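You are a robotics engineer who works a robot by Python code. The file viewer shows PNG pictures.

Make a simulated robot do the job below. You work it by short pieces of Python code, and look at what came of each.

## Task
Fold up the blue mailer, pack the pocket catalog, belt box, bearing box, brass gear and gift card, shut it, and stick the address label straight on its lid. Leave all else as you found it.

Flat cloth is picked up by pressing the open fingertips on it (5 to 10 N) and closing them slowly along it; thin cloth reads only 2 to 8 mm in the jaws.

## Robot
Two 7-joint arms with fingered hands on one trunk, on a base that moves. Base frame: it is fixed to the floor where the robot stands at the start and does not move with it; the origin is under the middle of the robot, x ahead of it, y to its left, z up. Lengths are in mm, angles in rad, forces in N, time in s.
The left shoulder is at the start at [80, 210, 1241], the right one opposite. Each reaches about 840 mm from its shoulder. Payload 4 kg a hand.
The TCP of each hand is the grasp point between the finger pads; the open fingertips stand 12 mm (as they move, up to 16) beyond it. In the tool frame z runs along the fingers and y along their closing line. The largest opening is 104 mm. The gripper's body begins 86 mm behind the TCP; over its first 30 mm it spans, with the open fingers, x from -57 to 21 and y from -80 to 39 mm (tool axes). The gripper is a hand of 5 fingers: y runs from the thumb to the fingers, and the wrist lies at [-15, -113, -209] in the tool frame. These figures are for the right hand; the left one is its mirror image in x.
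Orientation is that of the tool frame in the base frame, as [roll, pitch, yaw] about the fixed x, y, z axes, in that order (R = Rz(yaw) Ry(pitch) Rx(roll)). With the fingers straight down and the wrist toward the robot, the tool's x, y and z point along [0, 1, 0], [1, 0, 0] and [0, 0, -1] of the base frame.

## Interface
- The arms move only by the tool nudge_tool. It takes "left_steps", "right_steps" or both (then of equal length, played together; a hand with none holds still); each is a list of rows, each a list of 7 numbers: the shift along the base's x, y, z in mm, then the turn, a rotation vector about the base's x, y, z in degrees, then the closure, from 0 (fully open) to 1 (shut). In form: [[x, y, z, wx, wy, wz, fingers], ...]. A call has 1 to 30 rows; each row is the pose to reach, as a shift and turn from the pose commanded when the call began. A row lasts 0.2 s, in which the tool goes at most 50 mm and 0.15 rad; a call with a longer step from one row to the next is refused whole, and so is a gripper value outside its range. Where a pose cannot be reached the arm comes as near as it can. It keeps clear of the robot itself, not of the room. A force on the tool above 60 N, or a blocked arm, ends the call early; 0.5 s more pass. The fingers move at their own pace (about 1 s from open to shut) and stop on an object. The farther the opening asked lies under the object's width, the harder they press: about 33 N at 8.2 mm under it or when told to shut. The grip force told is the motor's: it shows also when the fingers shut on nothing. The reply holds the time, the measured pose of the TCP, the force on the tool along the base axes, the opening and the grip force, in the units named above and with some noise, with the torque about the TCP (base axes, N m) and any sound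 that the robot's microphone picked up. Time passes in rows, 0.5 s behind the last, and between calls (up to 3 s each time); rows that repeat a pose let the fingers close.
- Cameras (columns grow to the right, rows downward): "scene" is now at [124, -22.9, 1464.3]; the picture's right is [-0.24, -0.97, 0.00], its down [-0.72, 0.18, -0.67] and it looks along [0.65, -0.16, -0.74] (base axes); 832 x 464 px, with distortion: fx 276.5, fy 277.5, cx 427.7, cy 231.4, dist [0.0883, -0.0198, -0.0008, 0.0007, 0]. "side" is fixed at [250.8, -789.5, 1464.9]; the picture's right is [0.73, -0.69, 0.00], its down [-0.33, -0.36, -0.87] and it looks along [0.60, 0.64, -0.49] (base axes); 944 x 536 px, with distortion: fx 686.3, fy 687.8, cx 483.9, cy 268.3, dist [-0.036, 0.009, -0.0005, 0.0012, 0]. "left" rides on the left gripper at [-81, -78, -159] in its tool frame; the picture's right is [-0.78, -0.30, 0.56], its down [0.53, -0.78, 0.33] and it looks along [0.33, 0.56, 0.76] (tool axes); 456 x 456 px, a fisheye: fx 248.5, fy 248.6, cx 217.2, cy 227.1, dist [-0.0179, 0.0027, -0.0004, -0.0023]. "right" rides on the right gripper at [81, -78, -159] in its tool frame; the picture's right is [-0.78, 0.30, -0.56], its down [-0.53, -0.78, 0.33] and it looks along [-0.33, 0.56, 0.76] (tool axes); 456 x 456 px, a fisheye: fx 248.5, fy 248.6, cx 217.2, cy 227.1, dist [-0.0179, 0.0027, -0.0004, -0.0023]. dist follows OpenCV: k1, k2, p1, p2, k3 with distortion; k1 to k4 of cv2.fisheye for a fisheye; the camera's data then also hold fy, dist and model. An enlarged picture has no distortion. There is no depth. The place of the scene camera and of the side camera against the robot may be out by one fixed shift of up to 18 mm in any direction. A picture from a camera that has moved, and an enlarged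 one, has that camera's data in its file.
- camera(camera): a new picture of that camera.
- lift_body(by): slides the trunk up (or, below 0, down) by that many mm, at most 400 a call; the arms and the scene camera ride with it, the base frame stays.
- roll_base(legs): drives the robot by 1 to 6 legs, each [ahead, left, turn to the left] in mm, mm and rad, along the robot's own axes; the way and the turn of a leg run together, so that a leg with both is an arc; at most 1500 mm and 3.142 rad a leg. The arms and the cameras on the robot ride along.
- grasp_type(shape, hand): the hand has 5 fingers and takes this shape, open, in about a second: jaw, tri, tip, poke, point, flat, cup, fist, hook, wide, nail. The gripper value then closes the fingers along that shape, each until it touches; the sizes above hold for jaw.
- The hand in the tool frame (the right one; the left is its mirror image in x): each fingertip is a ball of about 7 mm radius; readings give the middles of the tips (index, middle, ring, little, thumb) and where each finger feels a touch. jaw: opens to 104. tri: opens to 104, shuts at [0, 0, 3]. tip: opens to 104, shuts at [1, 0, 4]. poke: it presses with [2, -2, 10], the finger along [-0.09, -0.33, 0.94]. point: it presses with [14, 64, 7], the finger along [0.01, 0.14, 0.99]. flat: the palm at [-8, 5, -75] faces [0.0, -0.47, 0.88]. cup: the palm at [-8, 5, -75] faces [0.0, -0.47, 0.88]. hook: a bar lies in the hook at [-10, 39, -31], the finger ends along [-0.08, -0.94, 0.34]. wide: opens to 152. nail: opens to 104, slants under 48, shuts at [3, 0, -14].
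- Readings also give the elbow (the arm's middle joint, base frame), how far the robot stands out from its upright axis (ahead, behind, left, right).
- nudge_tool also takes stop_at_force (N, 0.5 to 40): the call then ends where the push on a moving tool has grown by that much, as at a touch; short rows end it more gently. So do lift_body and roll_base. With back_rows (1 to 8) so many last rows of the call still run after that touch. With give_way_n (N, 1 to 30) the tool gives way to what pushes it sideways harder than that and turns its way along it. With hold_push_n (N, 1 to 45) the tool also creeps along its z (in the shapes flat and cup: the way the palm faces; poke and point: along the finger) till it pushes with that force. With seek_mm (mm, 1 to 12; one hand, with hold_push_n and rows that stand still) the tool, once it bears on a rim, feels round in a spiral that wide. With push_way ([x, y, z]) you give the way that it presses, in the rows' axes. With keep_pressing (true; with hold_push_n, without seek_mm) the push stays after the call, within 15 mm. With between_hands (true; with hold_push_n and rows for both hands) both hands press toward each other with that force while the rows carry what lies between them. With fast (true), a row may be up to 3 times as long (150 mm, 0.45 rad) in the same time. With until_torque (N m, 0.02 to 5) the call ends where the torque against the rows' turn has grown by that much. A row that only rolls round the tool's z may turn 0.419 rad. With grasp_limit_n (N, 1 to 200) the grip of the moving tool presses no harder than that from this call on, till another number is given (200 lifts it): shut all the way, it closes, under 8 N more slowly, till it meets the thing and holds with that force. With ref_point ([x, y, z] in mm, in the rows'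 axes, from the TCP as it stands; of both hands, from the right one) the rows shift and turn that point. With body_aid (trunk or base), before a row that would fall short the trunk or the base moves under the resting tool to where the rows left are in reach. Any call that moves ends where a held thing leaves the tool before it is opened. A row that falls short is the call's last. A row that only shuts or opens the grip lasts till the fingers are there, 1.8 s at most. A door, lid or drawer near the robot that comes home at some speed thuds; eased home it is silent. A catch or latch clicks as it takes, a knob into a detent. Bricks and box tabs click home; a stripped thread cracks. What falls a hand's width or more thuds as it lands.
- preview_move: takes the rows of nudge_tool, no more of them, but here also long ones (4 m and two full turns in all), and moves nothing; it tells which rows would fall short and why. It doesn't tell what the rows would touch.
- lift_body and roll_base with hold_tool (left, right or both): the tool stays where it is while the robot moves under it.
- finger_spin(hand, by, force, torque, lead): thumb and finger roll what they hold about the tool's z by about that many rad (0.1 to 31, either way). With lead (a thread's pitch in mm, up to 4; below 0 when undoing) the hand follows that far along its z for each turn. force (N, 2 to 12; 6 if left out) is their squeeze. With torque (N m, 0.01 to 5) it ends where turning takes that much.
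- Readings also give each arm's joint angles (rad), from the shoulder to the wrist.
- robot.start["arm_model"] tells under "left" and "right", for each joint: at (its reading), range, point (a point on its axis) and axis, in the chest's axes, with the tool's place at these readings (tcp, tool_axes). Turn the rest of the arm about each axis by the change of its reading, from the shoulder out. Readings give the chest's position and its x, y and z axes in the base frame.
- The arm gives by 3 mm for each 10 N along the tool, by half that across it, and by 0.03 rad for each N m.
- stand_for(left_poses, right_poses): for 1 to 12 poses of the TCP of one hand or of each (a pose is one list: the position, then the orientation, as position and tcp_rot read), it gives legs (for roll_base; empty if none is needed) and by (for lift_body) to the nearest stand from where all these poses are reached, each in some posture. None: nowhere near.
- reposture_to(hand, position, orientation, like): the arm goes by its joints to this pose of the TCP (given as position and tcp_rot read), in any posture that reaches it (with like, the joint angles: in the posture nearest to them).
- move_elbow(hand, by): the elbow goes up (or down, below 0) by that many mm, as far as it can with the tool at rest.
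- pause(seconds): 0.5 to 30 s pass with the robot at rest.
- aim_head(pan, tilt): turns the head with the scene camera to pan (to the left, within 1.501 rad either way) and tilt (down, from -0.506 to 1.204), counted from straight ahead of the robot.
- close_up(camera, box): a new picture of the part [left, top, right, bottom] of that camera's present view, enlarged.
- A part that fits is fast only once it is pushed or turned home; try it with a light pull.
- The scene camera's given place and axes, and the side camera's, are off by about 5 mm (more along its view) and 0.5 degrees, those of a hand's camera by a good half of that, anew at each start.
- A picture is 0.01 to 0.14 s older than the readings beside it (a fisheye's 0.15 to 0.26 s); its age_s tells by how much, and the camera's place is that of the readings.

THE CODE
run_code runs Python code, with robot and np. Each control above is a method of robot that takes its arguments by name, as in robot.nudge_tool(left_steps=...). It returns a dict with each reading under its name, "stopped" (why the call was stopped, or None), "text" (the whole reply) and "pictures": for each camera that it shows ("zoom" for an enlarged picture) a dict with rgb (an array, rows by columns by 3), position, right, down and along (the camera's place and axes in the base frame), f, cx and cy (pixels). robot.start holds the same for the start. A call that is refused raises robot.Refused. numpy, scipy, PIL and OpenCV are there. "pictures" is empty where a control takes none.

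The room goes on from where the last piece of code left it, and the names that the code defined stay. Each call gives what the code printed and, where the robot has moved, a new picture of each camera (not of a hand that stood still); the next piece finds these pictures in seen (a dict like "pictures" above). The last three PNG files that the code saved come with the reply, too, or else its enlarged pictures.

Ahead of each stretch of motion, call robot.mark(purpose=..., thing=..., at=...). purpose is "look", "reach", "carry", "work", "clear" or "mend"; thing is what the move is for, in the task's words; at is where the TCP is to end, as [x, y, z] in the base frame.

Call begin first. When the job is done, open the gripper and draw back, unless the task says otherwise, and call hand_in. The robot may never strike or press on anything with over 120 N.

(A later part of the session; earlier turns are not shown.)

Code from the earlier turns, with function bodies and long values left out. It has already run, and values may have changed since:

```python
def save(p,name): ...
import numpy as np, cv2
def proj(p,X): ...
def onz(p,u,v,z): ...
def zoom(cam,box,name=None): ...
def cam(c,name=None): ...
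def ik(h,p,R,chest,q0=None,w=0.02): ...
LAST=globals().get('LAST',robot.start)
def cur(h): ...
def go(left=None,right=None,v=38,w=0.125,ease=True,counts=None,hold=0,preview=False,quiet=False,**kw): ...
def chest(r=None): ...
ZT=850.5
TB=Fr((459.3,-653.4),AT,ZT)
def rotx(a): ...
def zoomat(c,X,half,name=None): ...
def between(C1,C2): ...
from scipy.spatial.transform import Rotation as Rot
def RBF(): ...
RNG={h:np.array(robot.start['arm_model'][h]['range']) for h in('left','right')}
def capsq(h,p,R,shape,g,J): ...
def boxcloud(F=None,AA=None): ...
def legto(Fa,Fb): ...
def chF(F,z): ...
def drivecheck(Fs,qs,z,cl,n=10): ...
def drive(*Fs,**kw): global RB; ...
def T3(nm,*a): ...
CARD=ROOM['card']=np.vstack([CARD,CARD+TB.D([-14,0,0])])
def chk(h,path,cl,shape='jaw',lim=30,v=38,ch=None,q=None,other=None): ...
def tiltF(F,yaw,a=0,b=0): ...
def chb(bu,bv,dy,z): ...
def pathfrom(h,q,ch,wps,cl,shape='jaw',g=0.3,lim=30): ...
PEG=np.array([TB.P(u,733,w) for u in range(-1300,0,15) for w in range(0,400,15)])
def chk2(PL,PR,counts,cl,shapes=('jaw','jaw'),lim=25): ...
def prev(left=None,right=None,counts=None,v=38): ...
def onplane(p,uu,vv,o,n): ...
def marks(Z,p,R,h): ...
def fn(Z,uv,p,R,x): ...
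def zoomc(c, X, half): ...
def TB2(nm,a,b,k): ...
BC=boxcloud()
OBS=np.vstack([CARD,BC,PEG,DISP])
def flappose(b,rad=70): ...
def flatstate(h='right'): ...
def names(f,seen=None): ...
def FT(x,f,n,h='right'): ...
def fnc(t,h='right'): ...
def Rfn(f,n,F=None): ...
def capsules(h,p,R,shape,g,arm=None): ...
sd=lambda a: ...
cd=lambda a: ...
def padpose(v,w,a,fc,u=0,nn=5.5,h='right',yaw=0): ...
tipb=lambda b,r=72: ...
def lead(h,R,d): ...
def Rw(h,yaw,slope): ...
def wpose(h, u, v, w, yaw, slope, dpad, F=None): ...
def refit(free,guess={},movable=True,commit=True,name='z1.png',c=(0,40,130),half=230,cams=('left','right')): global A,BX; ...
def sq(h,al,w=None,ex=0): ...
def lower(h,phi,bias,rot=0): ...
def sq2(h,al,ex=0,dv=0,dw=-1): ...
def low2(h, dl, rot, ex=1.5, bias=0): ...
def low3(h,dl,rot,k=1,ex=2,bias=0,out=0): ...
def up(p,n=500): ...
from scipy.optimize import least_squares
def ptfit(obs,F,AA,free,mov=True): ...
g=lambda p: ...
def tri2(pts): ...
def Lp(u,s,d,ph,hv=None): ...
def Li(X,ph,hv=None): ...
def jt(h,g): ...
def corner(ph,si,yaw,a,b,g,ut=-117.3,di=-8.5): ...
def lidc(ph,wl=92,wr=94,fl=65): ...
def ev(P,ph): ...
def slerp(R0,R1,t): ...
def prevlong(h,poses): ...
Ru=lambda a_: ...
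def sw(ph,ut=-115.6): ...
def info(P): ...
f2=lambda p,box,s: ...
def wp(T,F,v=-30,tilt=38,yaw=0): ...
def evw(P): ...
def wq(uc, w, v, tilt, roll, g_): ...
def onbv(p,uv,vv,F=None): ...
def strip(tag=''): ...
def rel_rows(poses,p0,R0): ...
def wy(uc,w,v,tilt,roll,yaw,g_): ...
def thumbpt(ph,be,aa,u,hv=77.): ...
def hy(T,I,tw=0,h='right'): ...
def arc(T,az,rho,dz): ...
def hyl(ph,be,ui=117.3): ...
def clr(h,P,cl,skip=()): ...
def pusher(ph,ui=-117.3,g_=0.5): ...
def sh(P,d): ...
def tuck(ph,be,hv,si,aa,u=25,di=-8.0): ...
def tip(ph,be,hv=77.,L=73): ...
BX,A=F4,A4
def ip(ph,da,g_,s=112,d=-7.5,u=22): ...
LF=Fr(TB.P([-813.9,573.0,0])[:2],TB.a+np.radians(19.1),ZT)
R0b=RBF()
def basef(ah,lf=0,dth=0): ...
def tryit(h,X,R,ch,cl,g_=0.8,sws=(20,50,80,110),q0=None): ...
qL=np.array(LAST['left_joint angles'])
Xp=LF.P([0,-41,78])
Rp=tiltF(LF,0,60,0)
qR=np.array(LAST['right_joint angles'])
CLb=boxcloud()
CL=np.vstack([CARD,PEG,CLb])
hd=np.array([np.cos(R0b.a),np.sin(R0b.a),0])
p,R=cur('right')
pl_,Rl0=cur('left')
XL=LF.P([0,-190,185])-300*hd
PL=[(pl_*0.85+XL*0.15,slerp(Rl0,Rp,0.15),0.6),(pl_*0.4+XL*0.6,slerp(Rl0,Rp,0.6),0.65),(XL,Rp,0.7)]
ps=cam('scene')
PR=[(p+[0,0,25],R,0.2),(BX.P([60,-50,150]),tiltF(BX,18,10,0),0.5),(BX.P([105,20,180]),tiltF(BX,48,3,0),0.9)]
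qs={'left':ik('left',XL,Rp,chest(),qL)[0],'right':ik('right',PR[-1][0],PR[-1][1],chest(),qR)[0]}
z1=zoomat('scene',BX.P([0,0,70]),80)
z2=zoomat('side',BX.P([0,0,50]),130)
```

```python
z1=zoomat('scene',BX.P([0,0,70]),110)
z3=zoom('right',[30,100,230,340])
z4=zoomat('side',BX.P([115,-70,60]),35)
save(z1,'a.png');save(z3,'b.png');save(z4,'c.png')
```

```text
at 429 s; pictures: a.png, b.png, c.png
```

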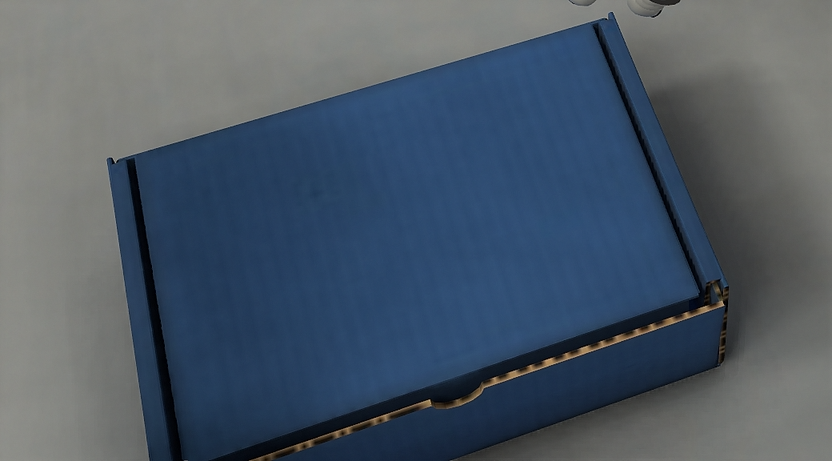

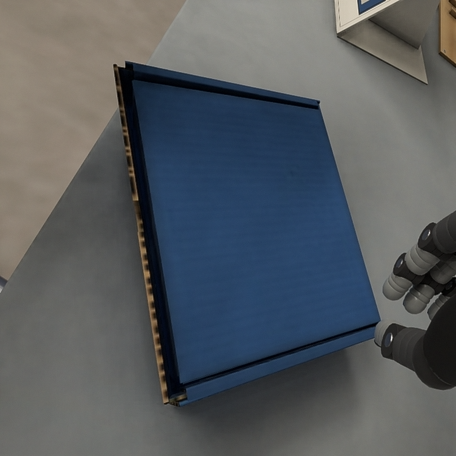

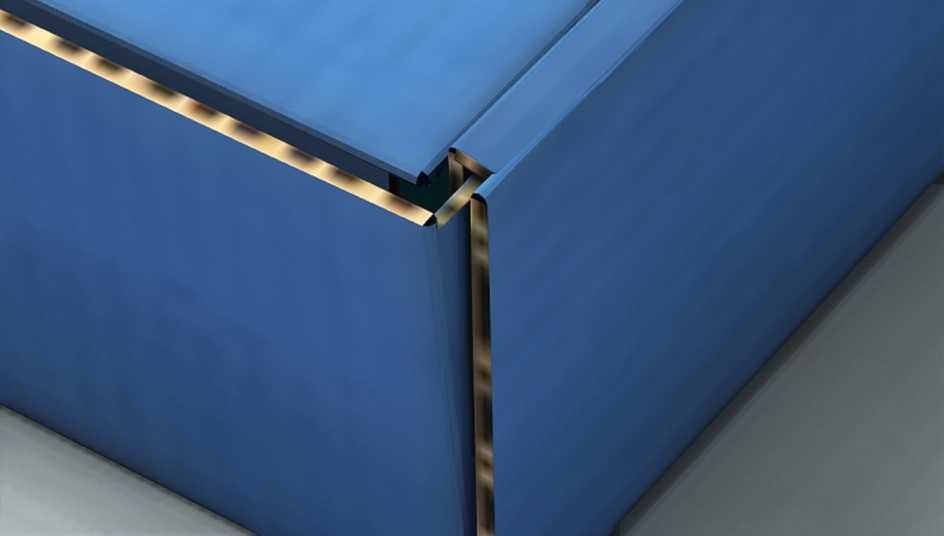

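```python
LC={'BL':[(z1,(135,158)),(z2,(396,75)),(z3,(319,111))],'BR':[(z1,(593,25)),(z2,(754,212)),(z3,(376,323))],'FR':[(z1,(701,292)),(z2,(570,397)),(z3,(181,384))],'FL':[(z2,(194,223)),(z3,(133,80))]}
LX={}
for k,o in LC.items():
    X=tri2(o); X=X[0] if isinstance(X,tuple) else X; LX[k]=X
    print(k,BX.inv(X).round(1),[BX.inv(onz(p_,*uv,ZT+81)).round(1)[:2].tolist() for p_,uv in o])
qL=np.array(LAST['left_joint angles']);qR=np.array(LAST['right_joint angles'])
drivecheck([R0b,basef(300)],{'left':qL,'right':qR},LAST['chest position'][2],CL,n=5)
print(LAST['stands out'],LAST['chest position'],TB.inv(np.array(LAST['right_elbow'])),TB.inv(np.array(LAST['left_elbow'])))
ch=chF(basef(300),LAST['chest position'][2])
for a_ in (58,62):
  for o in tryit('left',Xp,tiltF(LF,0,a_,0),ch,CL,q0=qL): print('   ',o)
```

```text
BL [-110.9   76.6   78.8] [[-110.8, 75.1], [-109.8, 74.9], [-107.6, 74.3]]
BR [111.9  72.   81.9] [[111.0, 73.8], [111.1, 74.6], [112.8, 70.1]]
FR [111.  -75.9  78. ] [[109.4, -77.2], [113.5, -77.6], [111.2, -77.0]]
FL [-107.5  -74.9   78.5] [[-103.9, -77.3], [-106.1, -75.2]]
[-352. -281.] 19 {'left': (88, 'thumb'), 'right': (89, 'thumbtip')} body 116
[-371. -224.] 19 {'left': (79, 'wrist'), 'right': (100, 'thumbtip')} body 59
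[-390. -167.] 19 {'left': (75, 'wrist'), 'right': (138, 'thumbtip')} body 3
[-409. -110.] 19 {'left': (72, 'wrist'), 'right': (185, 'thumb')} body -54
[-428.  -53.] 19 {'left': (73, 'wrist'), 'right': (203, 'little')} body -111
[587.0, 270.0, 486.0, 504.0] [198.8, -261.6, 1330.6] [-14.3  69.9 495.4] [-752.2 -371.2  257.4]
    (20, 0.8, (74, 'forearm'), [0.3, 0.38, -0.68, 0.84, 0.74, 0.56, -0.44], [-718.0, 23.0, 196.0])
    (50, 0.8, (74, 'forearm'), [0.54, 0.56, -1.37, 0.84, 1.36, 0.74, -0.61], [-783.0, 39.0, 225.0])
    (80, 0.72, (61, 'forearm'), [0.53, 0.77, -1.85, 0.84, 1.83, 0.95, -0.61], [-824.0, 78.0, 270.0])
    (110, 0.32, (58, 'forearm'), [0.4, 0.96, -2.24, 0.84, 2.26, 1.14, -0.49], [-830.0, 131.0, 319.0])
    (20, 0.71, (70, 'forearm'), [0.24, 0.39, -0.63, 0.75, 0.64, 0.68, -0.34], [-715.0, 30.0, 197.0])
    (50, 0.71, (75, 'forearm'), [0.48, 0.55, -1.33, 0.75, 1.25, 0.83, -0.5], [-775.0, 45.0, 223.0])
    (80, 0.71, (62, 'forearm'), [0.48, 0.74, -1.82, 0.75, 1.75, 1.02, -0.52], [-813.0, 82.0, 263.0])
    (110, 0.34, (59, 'forearm'), [0.36, 0.91, -2.23, 0.75, 2.2, 1.2, -0.44], [-819.0, 131.0, 307.0])
at 429 s; pictures: none, as the robot has not moved
```

```python
robot.mark(purpose='reach',thing='address label',at=[float(x) for x in Xp])
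r=drive(basef(300))
zs=zoomat('scene',LF.P([0,-10,77]),55); pl=cam('left'); zl=zoomat('left',LF.P([0,-20,70]),45)
zd=zoomat('side',LF.P([0,-10,70]),60)
save(zs,'a.png');save(zl,'b.png');save(zd,'c.png')
print(LF.inv(cur('left')[0]))
```

```text
base [-420.6  -58.6    0. ] 18.8 None t 431.9
[  -0.5 -198.2  184.1]
at 432 s; pictures: scene, right, left, side, a.png, b.png, c.png
```

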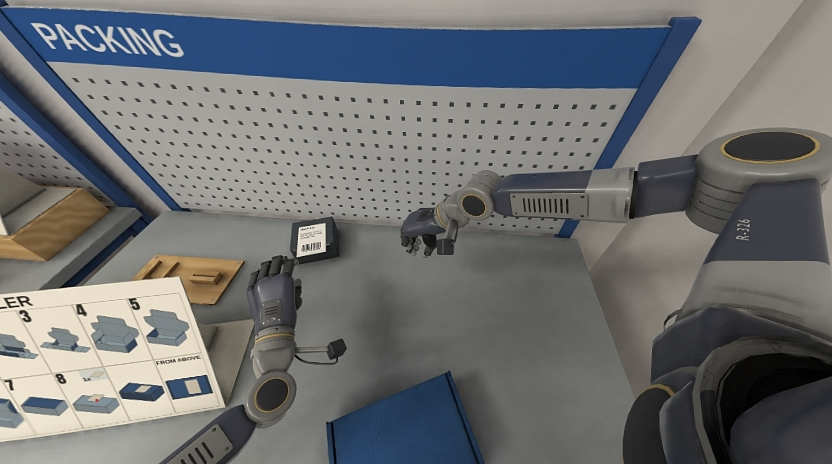

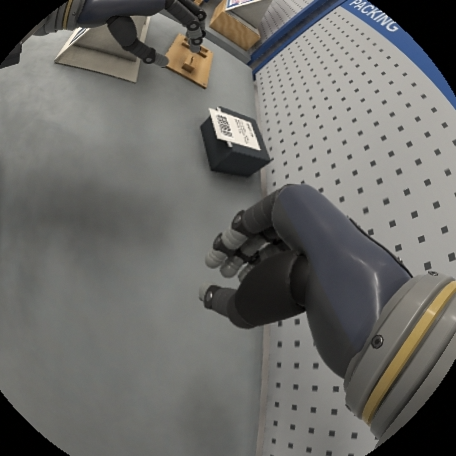

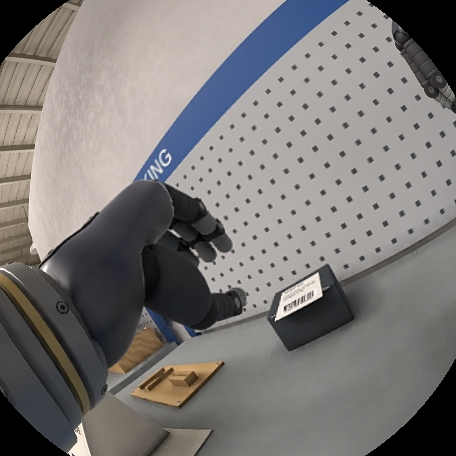

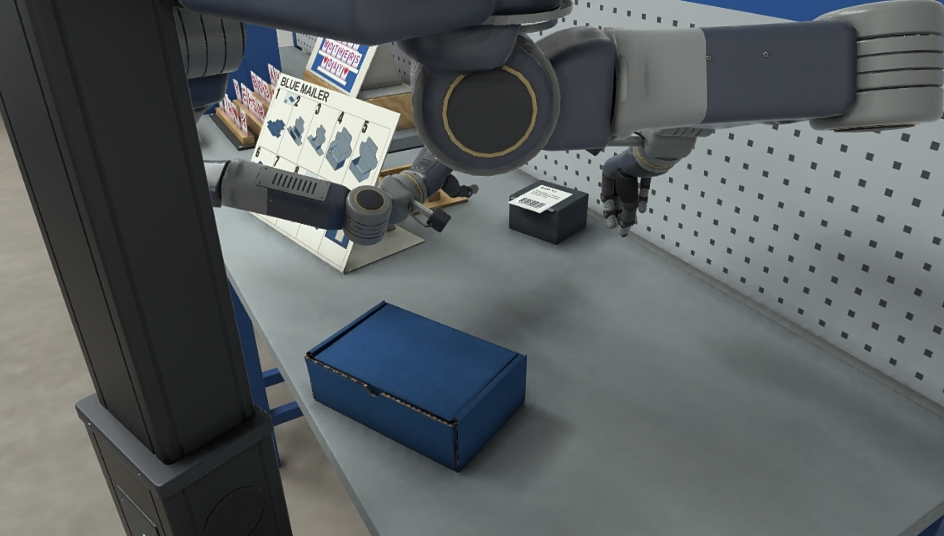

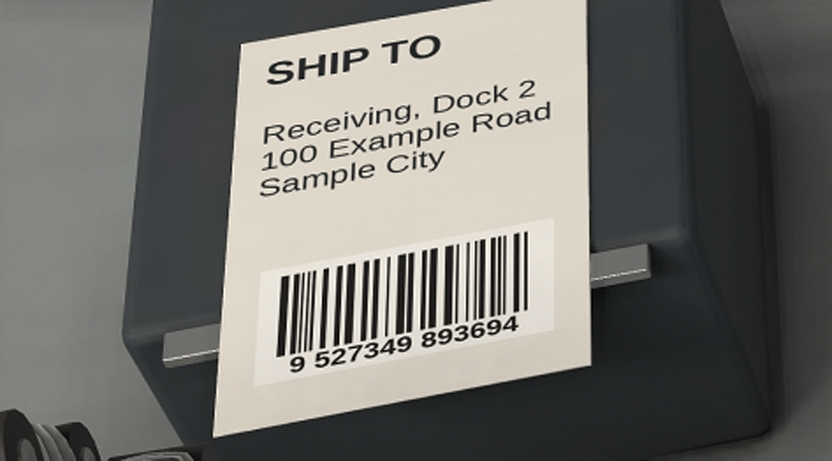

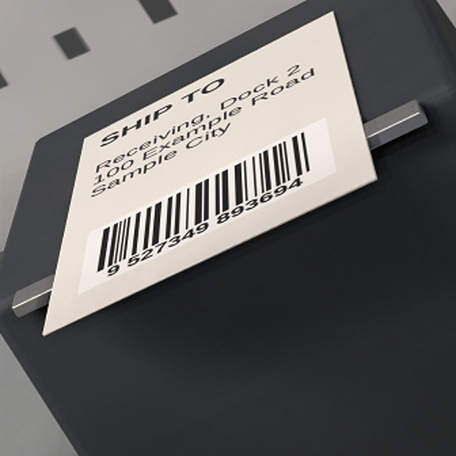

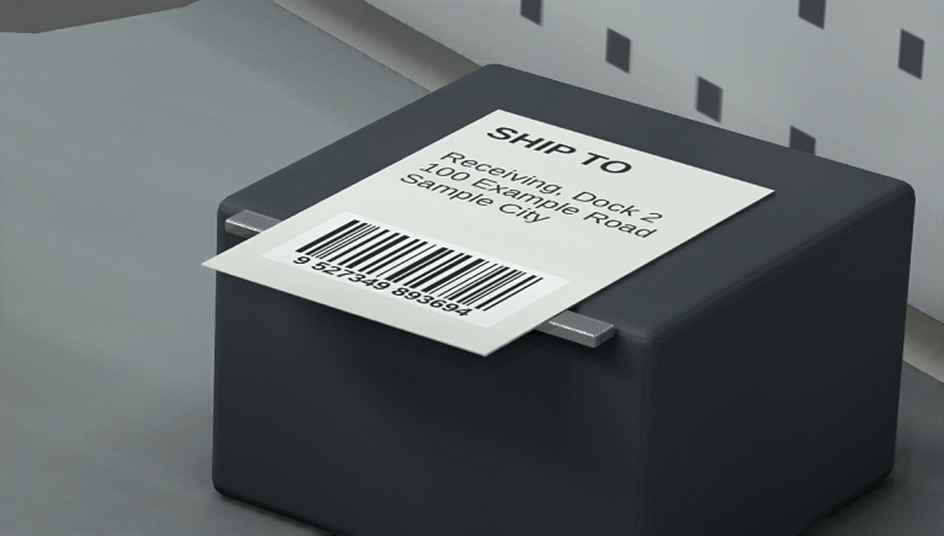

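```python
zr=zoomat('right',LF.P([0,-10,77]),70); save(zr,'a.png')
O={'FL':[(zs,(213,437)),(zl,(43,333)),(zd,(202,263))],'FR':[(zs,(591,365)),(zl,(378,179)),(zd,(486,355))],'BL':[(zs,(241,44)),(zl,(85,136)),(zd,(498,110))],'BR':[(zl,(333,11)),(zd,(775,190))],
   'barL':[(zs,(163,360)),(zl,(13,309)),(zd,(225,223))],'barR':[(zs,(650,272)),(zl,(427,111)),(zd,(596,337))]}
def t2(o):
    X=tri2(o); return X[0] if isinstance(X,tuple) else X
for k,o in O.items():
    print(k,'all',LF.inv(t2(o)).round(1),'first two',LF.inv(t2(o[:2])).round(1),[LF.inv(onz(p_,*uv,ZT+77)).round(1)[:2].tolist() for p_,uv in o])
```

```text
FL all [-38.1 -57.4  75.8] first two [-38.6 -54.9  73.7] [[-39.0, -58.1], [-33.7, -63.3], [-38.5, -58.3]]
FR all [ 38.4 -58.3  76.3] first two [ 38.3 -56.1  74.4] [[37.3, -58.1], [40.8, -63.5], [37.8, -58.5]]
BL all [-37.8  56.2  76.3] first two [-38.2  59.8  74.1] [[-38.9, 56.6], [-33.5, 49.1], [-38.9, 55.1]]
BR all [39.9 51.3 77.8] first two [39.9 51.3 77.8] [[40.7, 48.7], [36.7, 55.9]]
barL all [-50.5 -32.   73.7] first two [-51.  -28.9  71.5] [[-50.3, -34.4], [-43.7, -44.1], [-48.0, -37.5]]
barR all [ 51.1 -35.3  76. ] first two [ 51.1 -32.7  73.9] [[49.9, -35.1], [53.7, -42.6], [50.7, -36.0]]
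at 432 s; pictures: a.png
```

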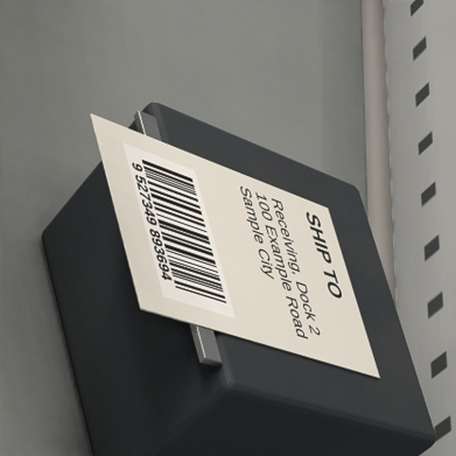

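```python
O['FL'].append((zr,(91,114)));O['FR'].append((zr,(139,309)));O['BR'].append((zr,(379,377)));O['BL'].append((zr,(329,210)))
for k in ('FL','FR','BL','BR'): print(k,LF.inv(t2(O[k])).round(1),LF.inv(t2([o for o in O[k] if o[0] is not zd])).round(1))
path=[(LF.P([1,-125,115]),Rp,0.7),(LF.P([1,-80,80]),Rp,0.7)]
CL=np.vstack([CARD,PEG,CLb])
print(chk('left',path+[(LF.P([1,-41,77]),Rp,0.7)],CL))
t=prev(left=path+[(LF.P([1,-41,77]),Rp,0.7)]); print(t[:200])
if 'every row' in t:
    r=go(left=path)
    zl=zoomat('left',LF.P([0,-45,75]),55); zd=zoomat('side',LF.P([0,-45,75]),60); zr=zoomat('right',LF.P([0,-45,77]),70)
    save(zl,'a.png');save(zd,'b.png');save(zr,'c.png'); print(LF.inv(cur('left')[0]))
```

```text
FL [-38.2 -57.3  76.2] [-38.2 -56.7  75.7]
FR [ 38.2 -57.9  76.4] [ 38.2 -57.3  75.9]
BL [-38.1  57.2  76.3] [-38.1  58.6  75.6]
BR [38.8 54.8 77.4] [38.9 56.6 76.5]
rows 7 worst (58, 'wrist') end q [0.52, 0.58, -1.4, 0.79, 1.34, 0.8, -0.55] elbow [-781.   44.  227.]
(True, 58)
every row is in reach
left fingertips at the last pose, as now bent (base frame): [[1160.0, 17.0, 946.0], [1158.0, 34.0, 946.0], [1153.0, 51.0, 948.0], [1141.0, 64.0, 956.0], [1136.0, 20.0, 907.0]]
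t 433.5 stopped: None
  left tcp [-120.7  463.6   79.6] F [-0.2 -0.6 -1. ] T [0.01, -0.01, 0.01] gap 31.8 grip 0.0 q [0.73, 0.61, -1.76, 0.99, 1.56, 0.92, -0.68]
  right tcp [139.  312.4 178. ] F [-0.2  0.1  0.3] T [0.02, 0.01, -0.02] gap 10.9 grip 0.0 q [0.76, 1.6, -1.94, 1.61, 1.66, -0.52, -0.18]
   | left joints allow a turn about the tool's z of: [2.269, -5.061]
[  2.9 -80.6  79.6]
at 434 s; pictures: scene, left, side, a.png, b.png, c.png
```

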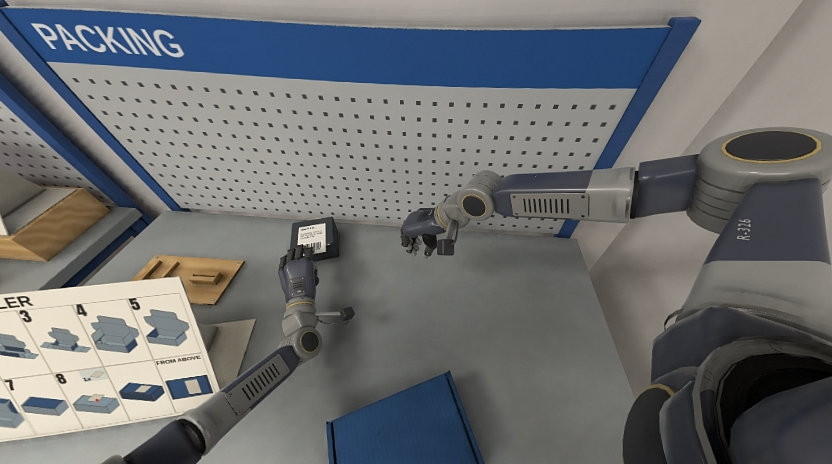

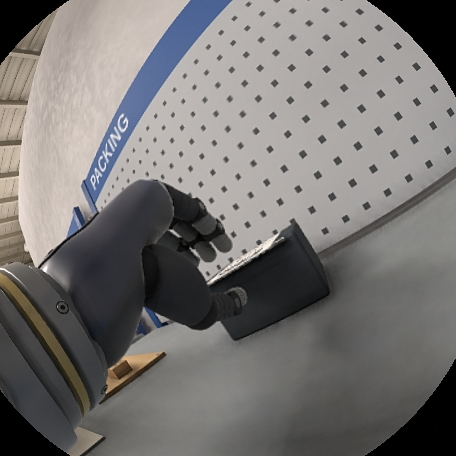

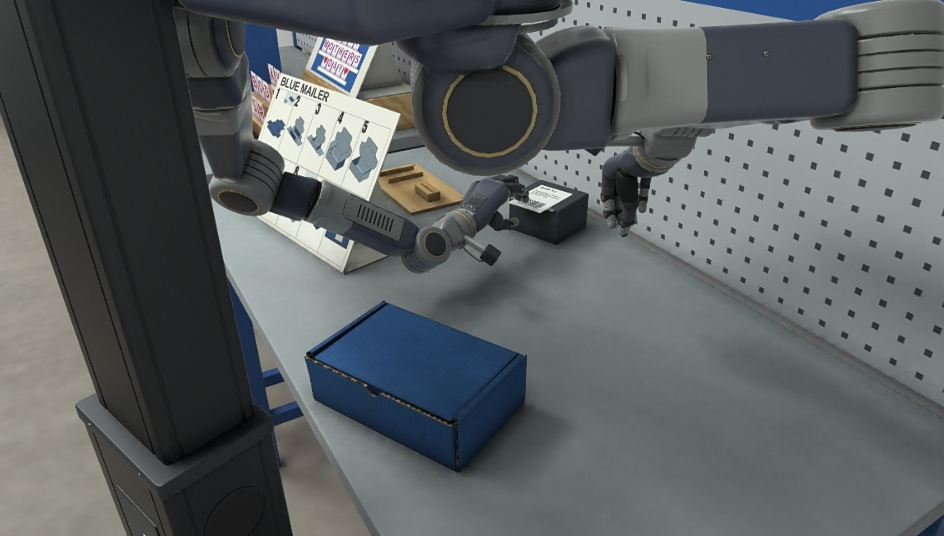

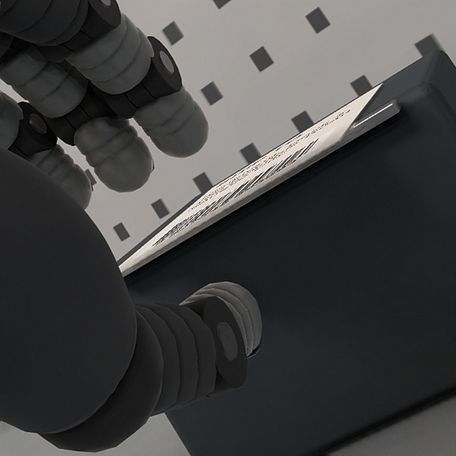

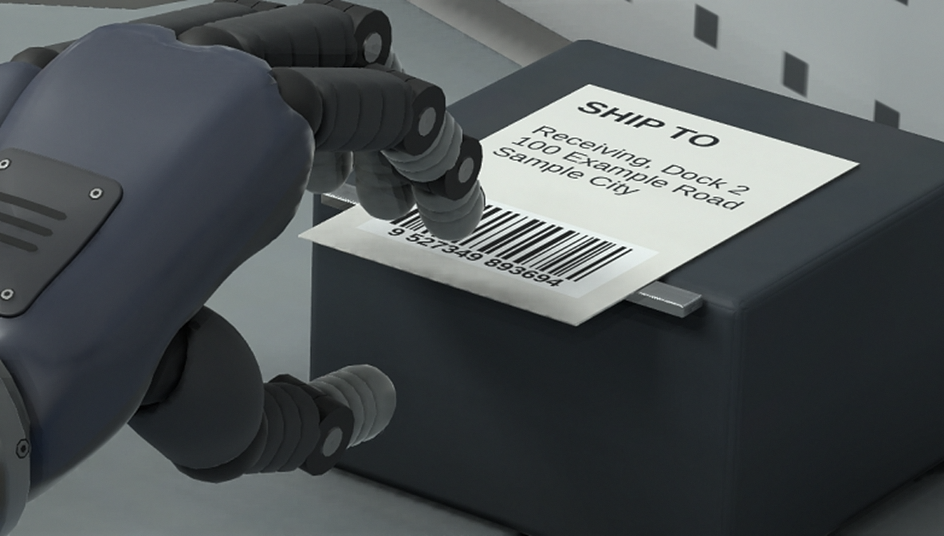

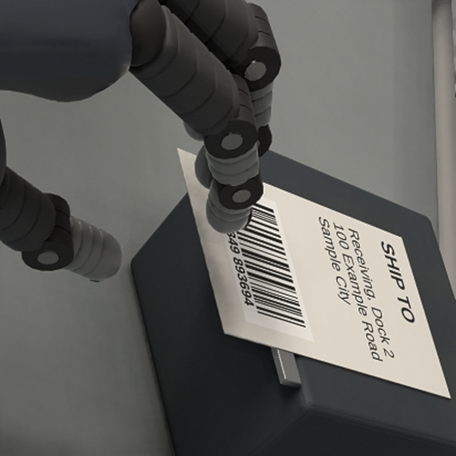

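```python
for k,o in {'FR':[(zl,(338,147)),(zr,(224,333))],'BR':[(zl,(383,84)),(zr,(450,397))]}.items():
    print(k,LF.inv(t2(o)).round(1))
print('FR side+left',LF.inv(t2([(zl,(338,147)),(zd,(578,324))])).round(1))
p,R=cur('left')
TT=[p+R@np.array(t) for t in LAST['left_fingertips']]
print([LF.inv(t).round(1).tolist() for t in TT])
for nm,z_ in (('l',zl),('d',zd),('r',zr)): print(nm,[np.array(proj(z_,t)).ravel()[:2].round().tolist() for t in (TT[0],TT[4])])
```

```text
FR [ 37.5 -55.5  75.2]
BR [37.9 58.1 76.3]
FR side+left [ 37.6 -56.5  75.6]
[[8.5, -66.0, 97.3], [-7.3, -65.7, 97.1], [-25.0, -68.4, 99.3], [-40.0, -78.7, 107.9], [2.9, -89.8, 58.8]]
l [[173.0, 138.0], [215.0, 328.0]]
d [[450.0, 215.0], [360.0, 405.0]]
r [[220.0, 211.0], [94.0, 254.0]]
at 434 s; pictures: none, as the robot has not moved
```

```python
Xg=LF.P([1.5,-42.5,77.5])
robot.mark(purpose='reach',thing='address label',at=[float(x) for x in Xg])
r=go(left=[(Xg,Rp,0.78)],counts=[4],hold=1)
print(LF.inv(cur('left')[0]).round(1))
if np.linalg.norm(LAST['left_wrist_force'])<2.5:
    r=go(left=[(Xg,Rp,1.0)],counts=[1],hold=2,grasp_limit_n=10)
p,R=cur('left'); print([LF.inv(p+R@np.array(t)).round(1).tolist() for t in LAST['left_fingertips']])
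zl=zoomat('left',LF.P([0,-25,75]),55); zd=zoomat('side',LF.P([0,-20,75]),60); zr=zoomat('right',LF.P([0,-25,77]),70)
save(zl,'a.png');save(zd,'b.png');save(zr,'c.png')
```

```text
t 435.1 stopped: None
  left tcp [-119.5  503.3   78.6] F [-0.3  0.7 -0.1] T [0.02, -0.0, 0.01] gap 25.0 grip 0.1 q [0.56, 0.69, -1.68, 0.82, 1.6, 0.9, -0.57]
  right tcp [139.  312.5 178. ] F [1.1 0.2 0.1] T [-0.03, -0.01, 0.01] gap 10.9 grip 0.0 q [0.76, 1.6, -1.94, 1.61, 1.66, -0.53, -0.18]
   | left joints allow a turn about the tool's z of: [2.269, -5.061]
[ -0.1 -41.   78.6]
t 437.0 stopped: None
  left tcp [-117.5  501.    78.6] F [0.6 0.2 3.4] T [0.25, 0.07, -0.03] gap 1.7 grip 10.0 q [0.55, 0.68, -1.67, 0.82, 1.6, 0.92, -0.59]
  right tcp [139.4 312.9 178.1] F [-0.5 -0.3  0.2] T [0.0, 0.02, -0.01] gap 10.9 grip 0.1 q [0.76, 1.6, -1.94, 1.61, 1.66, -0.53, -0.18]
   | left_mean force: [-0.12, 0.31, 0.82]
   | left_touch: [[-6.0, 2.9, 5.7], [11.2, 5.1, 10.2], [27.2, -0.2, 2.5], -, [0.1, -7.3, -11.2]]
   | right_mean force: [0.06, -0.03, -0.15]
   | left joints allow a turn about the tool's z of: [2.269, -5.061]
[[8.1, -35.8, 82.5], [-8.8, -36.4, 82.9], [-25.6, -40.0, 81.4], [-41.2, -50.3, 88.4], [1.4, -45.0, 71.8]]
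at 437 s; pictures: scene, left, side, a.png, b.png, c.png
```

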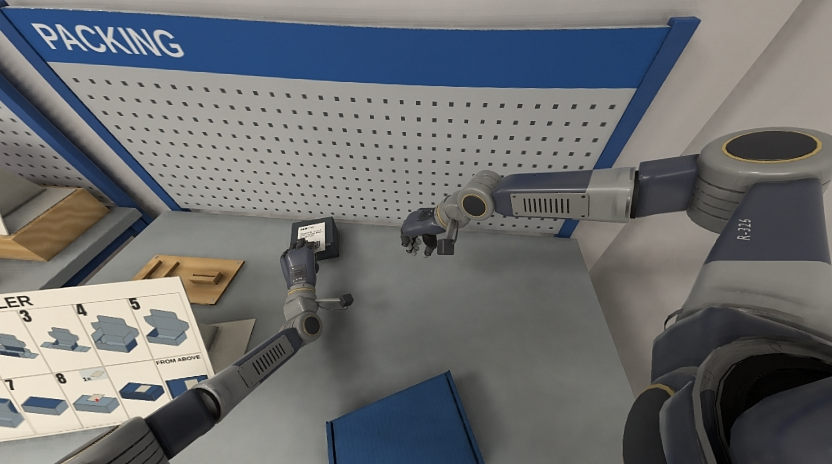

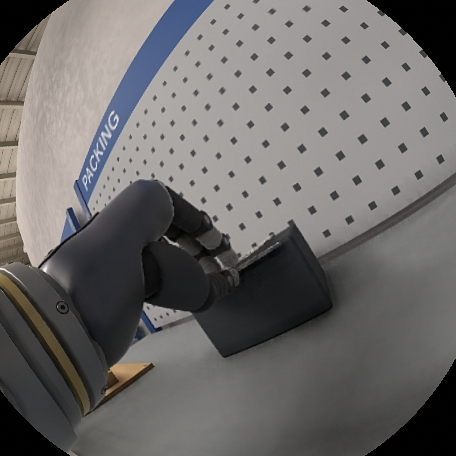

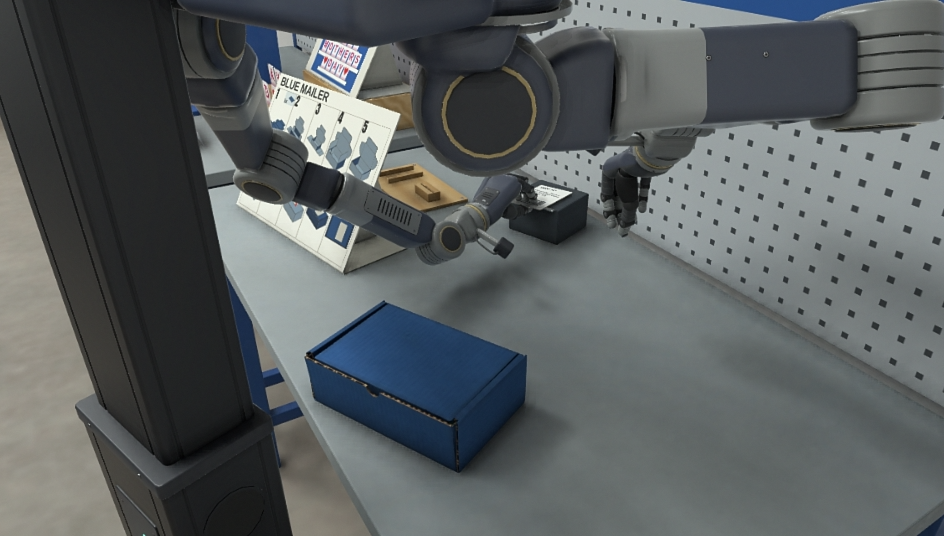

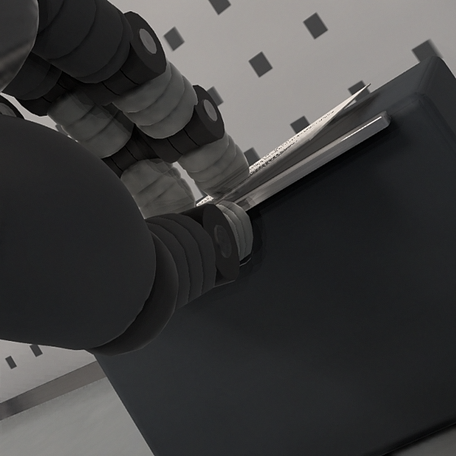

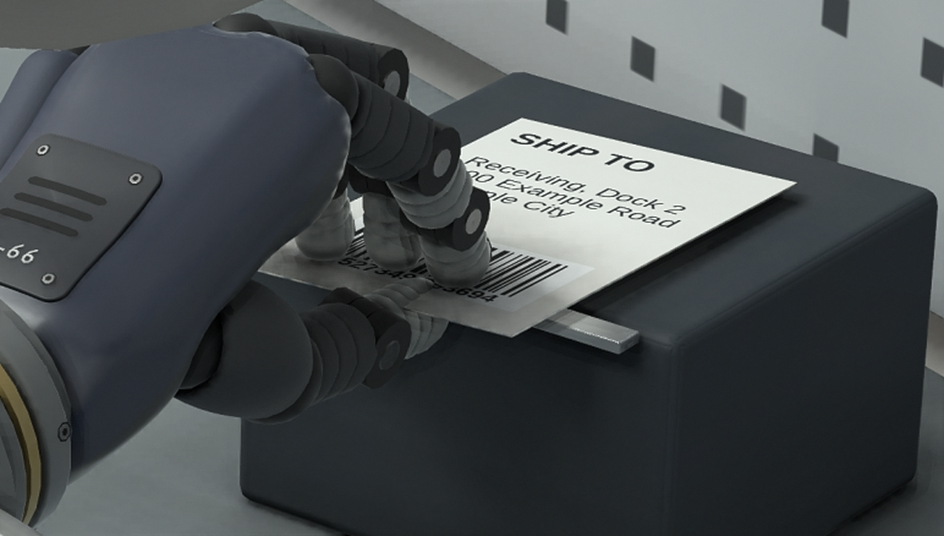

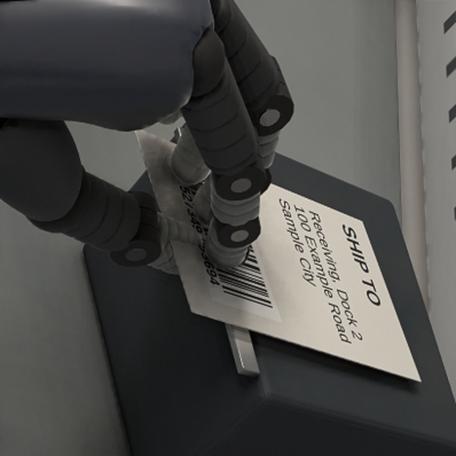

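```python
robot.mark(purpose='carry',thing='address label',at=[float(x) for x in BX.P([20,-42,105])])
r=go(left=[(LF.P([1.5,-47,92]),Rp,1.0),(LF.P([1.5,-75,140]),Rp,1.0),(LF.P([20,-130,175]),Rp,1.0)],counts=[3,3,3])
p,R=cur('left'); print([LF.inv(p+R@np.array(t)).round(1).tolist() for t in LAST['left_fingertips']])
Xc=p+LF.D([0,40,-5])
zl=zoomat('left',Xc,60); zd=zoomat('side',Xc,65); zr=zoomat('right',Xc,80); zs=zoomat('scene',Xc,75)
save(zl,'a.png');save(zd,'b.png');save(zr,'c.png')
```

```text
t 439.3 stopped: None
  left tcp [-110.6  412.4  173.7] F [0.3 0.2 0. ] T [-0.0, -0.01, -0.02] gap 0.6 grip 9.8 q [1.1, 0.57, -1.91, 1.52, 1.73, 0.82, -1.13]
  right tcp [139.2 313.3 177.9] F [ 0.3 -0.8  0.3] T [-0.01, -0.04, 0.06] gap 10.9 grip 0.0 q [0.76, 1.6, -1.94, 1.61, 1.66, -0.53, -0.18]
   | left_touch: [[-7.2, 2.3, 3.7], [9.9, -1.0, 1.7], [27.1, -3.8, -1.4], -, [0.2, 0.1, 2.6]]
   | left joints allow a turn about the tool's z of: [2.443, -5.061]
[[24.0, -123.1, 177.6], [7.8, -125.4, 176.3], [-9.9, -129.3, 176.0], [-23.7, -138.8, 183.6], [18.0, -130.5, 168.6]]
at 439 s; pictures: scene, left, side, a.png, b.png, c.png
```

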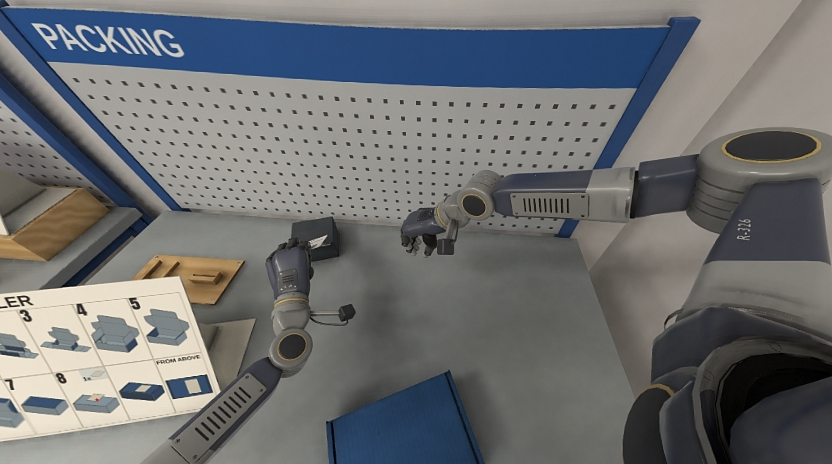

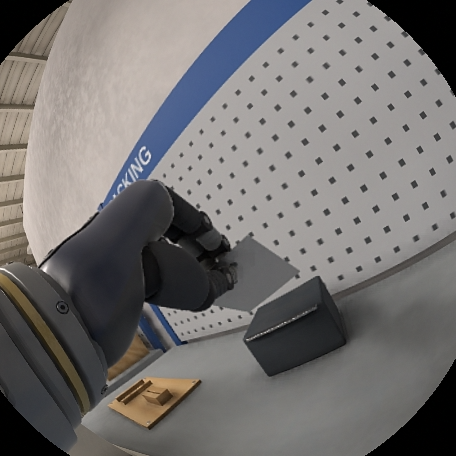

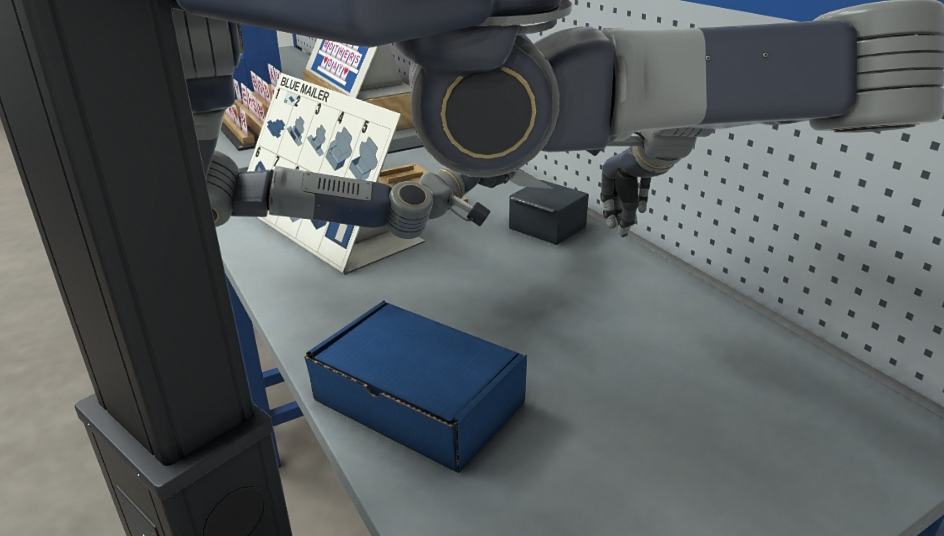

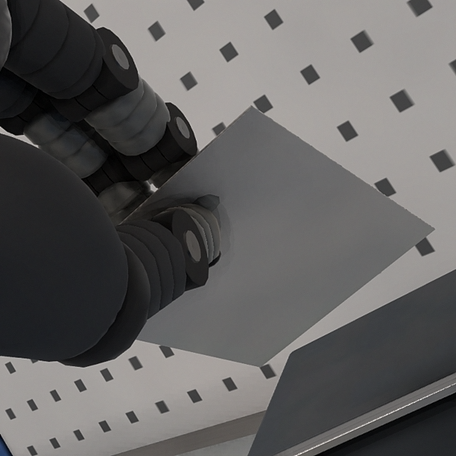

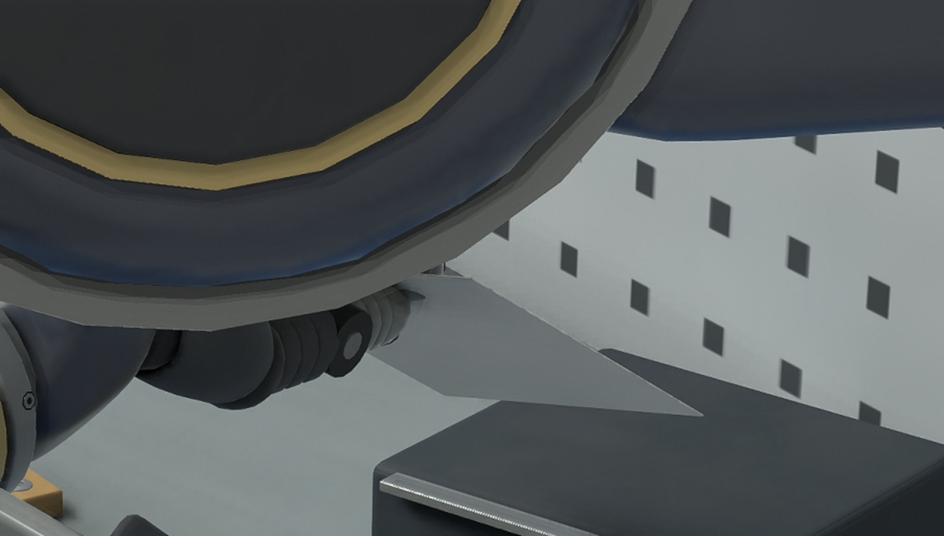

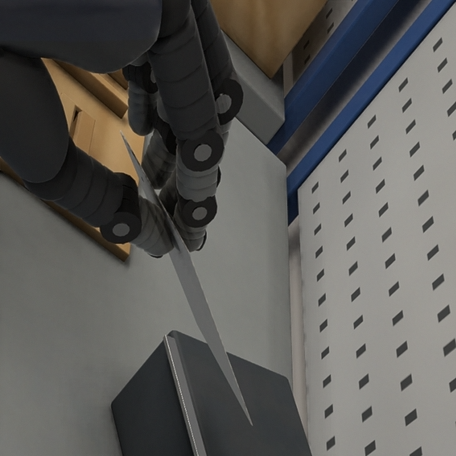

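```python
LW,LL=76.0,114.6
LCN={'FL':[-LW/2,-LL/2,0],'FR':[LW/2,-LL/2,0],'BR':[LW/2,LL/2,0],'BL':[-LW/2,LL/2,0]}
def labfit(obs,c0,R0_,wts=None):
    def mk(x): return c0+x[:3],Rot.from_rotvec(x[3:]/60).as_matrix()@R0_
    def res(x):
        c,Rr=mk(x); o=[]
        for p_,k,uv in obs:
            X=c+Rr@np.array(LCN[k]); d=np.linalg.norm(X-np.array(p_['position']))
            o+=list((np.array(proj(p_,X)).ravel()[:2]-np.array(uv))*d/p_['f'])
        return np.array(o)
    s=least_squares(res,np.zeros(6),loss='soft_l1',f_scale=1.5); print('res',np.round(res(s.x).reshape(-1,2),1).tolist()); return mk(s.x)
def FM(F): return np.column_stack([F.D(e) for e in np.eye(3)])
def labsay(c,Rr,F):
    M=FM(F).T@Rr; e=Rot.from_matrix(M).as_euler('ZXY',degrees=True)
    print('centre',F.inv(c).round(1),'yaw,pitch,roll',e.round(1),{k:F.inv(c+Rr@np.array(v)).round(1).tolist() for k,v in LCN.items()})
obs=[(zl,'FR',(252,106)),(zl,'BR',(433,230)),(zl,'BL',(262,366)),(zd,'FR',(471,279)),(zd,'BR',(704,415)),(zd,'BL',(445,394)),(zr,'BR',(252,425)),(zr,'FL',(121,130))]
c,Rr=labfit(obs,p+LF.D([0,30,-25]),FM(LF)@rotx(-40))
labsay(c,Rr,LF)
cT,RT=R.T@(c-p),R.T@Rr
print(cT.round(1),RT.round(3),'TCP in label',(Rr.T@(p-c)).round(1))
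c1,Rr1=labfit(obs[:3],c,Rr); labsay(c1,Rr1,LF)
```

```text
res [[-1.7, 0.2], [-1.2, 0.2], [-2.9, -0.2], [2.0, -0.7], [2.1, 0.4], [2.2, -0.2], [-2.1, 0.9], [-1.5, 0.1]]
centre [ 18.3 -92.3 151.4] yaw,pitch,roll [ -2.  -34.1 -10.7] {'FL': [-20.8, -142.3, 177.7], 'FR': [54.1, -137.1, 189.4], 'BR': [57.4, -42.2, 125.1], 'BL': [-17.5, -47.5, 113.5]}
[-0.3 -0.1 44.3] [[-1.  -0.   0.2]
 [ 0.2 -0.1  1. ]
 [-0.   1.   0.1]] TCP in label [  0.6 -44.2  -3.1]
res [[-0.0, 0.0], [0.0, 0.0], [0.0, -0.0]]
centre [ 18.6 -87.2 149.8] yaw,pitch,roll [ -2.1 -34.6 -11.7] {'FL': [-20.5, -137.4, 175.9], 'FR': [54.2, -131.4, 188.6], 'BR': [57.6, -37.1, 123.6], 'BL': [-17.1, -43.1, 110.9]}
at 439 s; pictures: none, as the robot has not moved
```

```python
WL=79.5   # lid top
def labpose(th,gap,u=21,vfar=56.8,yaw=-0.5,piv=0,F=None):
    F=F or BX
    Rl_=FM(F)@Rot.from_euler('z',yaw,degrees=True).as_matrix()@rotx(-th)
    c_=F.P([u,vfar,WL+gap])-Rl_@np.array([0,LL/2,0])
    Rh=Rl_@RT.T; ph=c_-Rh@cT
    Rh=Rot.from_rotvec(-np.radians(piv)*Rl_[:,0]).as_matrix()@Rh
    return ph,Rh,1.0
for th,piv in [(30,0),(20,0),(20,10),(15,10),(15,17),(12,20),(12,25)]:
    P=labpose(th,0,piv=piv); print(th,piv,BX.inv(P[0]).round(1),'z',(FM(BX).T@P[1])[:,2].round(2),clr('left',P,CLb))
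def rpress(u,v,w,g_=0.8,yaw=78): return BX.P([u,v,w]),tiltF(BX,yaw,0,0),g_
PRp=rpress(21,48,92)
p_,R_,g_=PRp; print([BX.inv(p_+R_@t).round(1) for t in jt('right',g_)])
qL=np.array(LAST['left_joint angles']);qR=np.array(LAST['right_joint angles'])
Pl=labpose(15,0,piv=17)
for ah,lf in [(0,0),(-50,0),(-50,-50),(-100,-50),(-80,-80)]:
    ch=chF(basef(ah,lf),LAST['chest position'][2]); out=[];CC={}
    for h,P,q in (('left',Pl,qL),('right',PRp,qR)):
        q_,e1,e2,J=ik(h,P[0],P[1],ch,q); lo,hi=RNG[h].T; out.append((np.round(q_,2).tolist(),round(e1),round(float(np.minimum(q_-lo,hi-q_).min()),2),TB.inv(J[3]).round().tolist())); CC[h]=capsq(h,P[0],P[1],'jaw',P[2],J)
    print(ah,lf,out,between(CC['left'],CC['right']))
```

```text
30 0 [ 20.9 -32.6 127.5] z [-0.   0.9 -0.4] (1.0, [(26, 'thumb'), (28, 'thumbtip'), (34, 'thumbbase')], [-10.0, -269.0, 121.0])
20 0 [ 20.8 -39.6 111.3] z [-0.   1.  -0.3] (1.0, [(6, 'thumb'), (9, 'thumbtip'), (14, 'thumbbase')], [-10.0, -271.0, 63.0])
20 10 [ 20.8 -39.6 111.3] z [-0.   0.9 -0.4] (1.0, [(9, 'thumb'), (12, 'thumbtip'), (23, 'thumbbase')], [-10.0, -276.0, 104.0])
15 10 [ 20.8 -42.  102.7] z [-0.   0.9 -0.4] (1.0, [(-1, 'thumb'), (2, 'thumbtip'), (14, 'thumbbase')], [-10.0, -276.0, 75.0])
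15 17 [ 20.8 -42.  102.7] z [-0.   0.9 -0.5] (1.0, [(2, 'thumb'), (4, 'thumbtip'), (19, 'thumbbase')], [-10.0, -278.0, 104.0])
12 20 [ 20.8 -43.1  97.5] z [-0.   0.9 -0.5] (1.0, [(-3, 'thumb'), (-1, 'thumbtip'), (15, 'indextip')], [-10.0, -279.0, 99.0])
12 25 [ 20.8 -43.1  97.5] z [-0.   0.8 -0.5] (1.0, [(-2, 'thumb'), (1, 'thumbtip'), (14, 'indextip')], [-10.0, -278.0, 119.0])
[array([ 2.7, 45.7, 88.7]), array([38.7, 44.2, 89.6])]
0 0 [([0.29, 0.16, -1.57, 1.23, 1.49, 1.32, -1.33], 0, 0.68, [-600.0, -304.0, 185.0]), ([0.39, 1.17, -1.61, 1.01, 1.82, -0.94, -1.07], 0, 0.95, [-119.0, 75.0, 366.0])] (64, 'indextip', 'thumb')
-50 0 [([0.11, 0.34, -1.49, 1.13, 1.68, 1.34, -1.29], 0, 0.67, [-600.0, -298.0, 198.0]), ([0.22, 1.19, -1.49, 0.68, 1.89, -1.04, -1.25], 0, 0.64, [-150.0, 31.0, 368.0])] (64, 'indextip', 'thumb')
-50 -50 [([0.74, 0.17, -1.78, 1.26, 1.38, 1.1, -1.25], 0, 0.79, [-550.0, -355.0, 186.0]), ([0.09, 1.2, -1.47, 0.6, 1.89, -1.0, -1.2], 0, 0.57, [-141.0, 44.0, 370.0])] (64, 'indextip', 'thumb')
-100 -50 [([0.36, 0.39, -1.57, 1.14, 1.63, 1.18, -1.22], 0, 0.83, [-563.0, -336.0, 203.0]), ([-0.19, 1.26, -1.27, 0.03, 1.94, -1.12, -1.5], 4, 0.0, [-202.0, -22.0, 385.0])] (64, 'indextip', 'thumb')
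-80 -80 [([0.78, 0.25, -1.77, 1.25, 1.41, 1.04, -1.2], 0, 0.79, [-533.0, -366.0, 191.0]), ([-0.2, 1.24, -1.31, 0.14, 1.94, -1.08, -1.4], 0, 0.1, [-181.0, 4.0, 380.0])] (64, 'indextip', 'thumb')
at 439 s; pictures: none, as the robot has not moved
```

```python
Fb=basef(0,-20)
drivecheck([RBF(),Fb],{'left':qL,'right':qR},LAST['chest position'][2],CL,n=6)
print(TB.inv(np.array(LAST['left_elbow'])).round(),legto(RBF(),Fb))
```

```text
[-403. -104.] 19 {'left': (59, 'wrist'), 'right': (189, 'thumb')} body -60
[-385. -150.] 19 {'left': (52, 'wrist'), 'right': (149, 'thumbtip')} body -15
[-367. -195.] 19 {'left': (53, 'wrist'), 'right': (115, 'thumbtip')} body 30
[-349. -240.] 19 {'left': (54, 'wrist'), 'right': (94, 'thumbtip')} body 76
[-331. -286.] 19 {'left': (55, 'wrist'), 'right': (89, 'indextip')} body 121
[-313. -331.] 19 {'left': (65, 'wrist'), 'right': (89, 'middletip')} body 167
[-814.  -44.  234.] [-292.5281852673088, -14.362989465355186, -0.0040000000000000036]
at 439 s; pictures: none, as the robot has not moved
```

```python
robot.mark(purpose='carry',thing='address label',at=[float(x) for x in labpose(22,0,piv=3)[0]])
r=drive(Fb)
p,R=cur('left'); print(BX.inv(p).round(1),BX.inv(cur('right')[0]).round(1),LAST['left_finger_gap'],LAST['left_grip_force'])
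z1=zoomat('scene',BX.P([0,0,79]),125); z2=zoomat('side',BX.P([0,0,60]),130); Xc=p+R@cT
zl=zoomat('left',Xc,60); z3=zoomat('right',BX.P([0,0,79]),170)
save(z1,'a.png');save(zl,'b.png');save(z3,'c.png')
```

```text
base [-313.1 -339.5    0. ] 17.8 None t 441.9
[-125.6  117.3  173.9] [122.5  13.5 177. ] 0.9 10.0
at 442 s; pictures: scene, right, left, side, a.png, b.png, c.png
```

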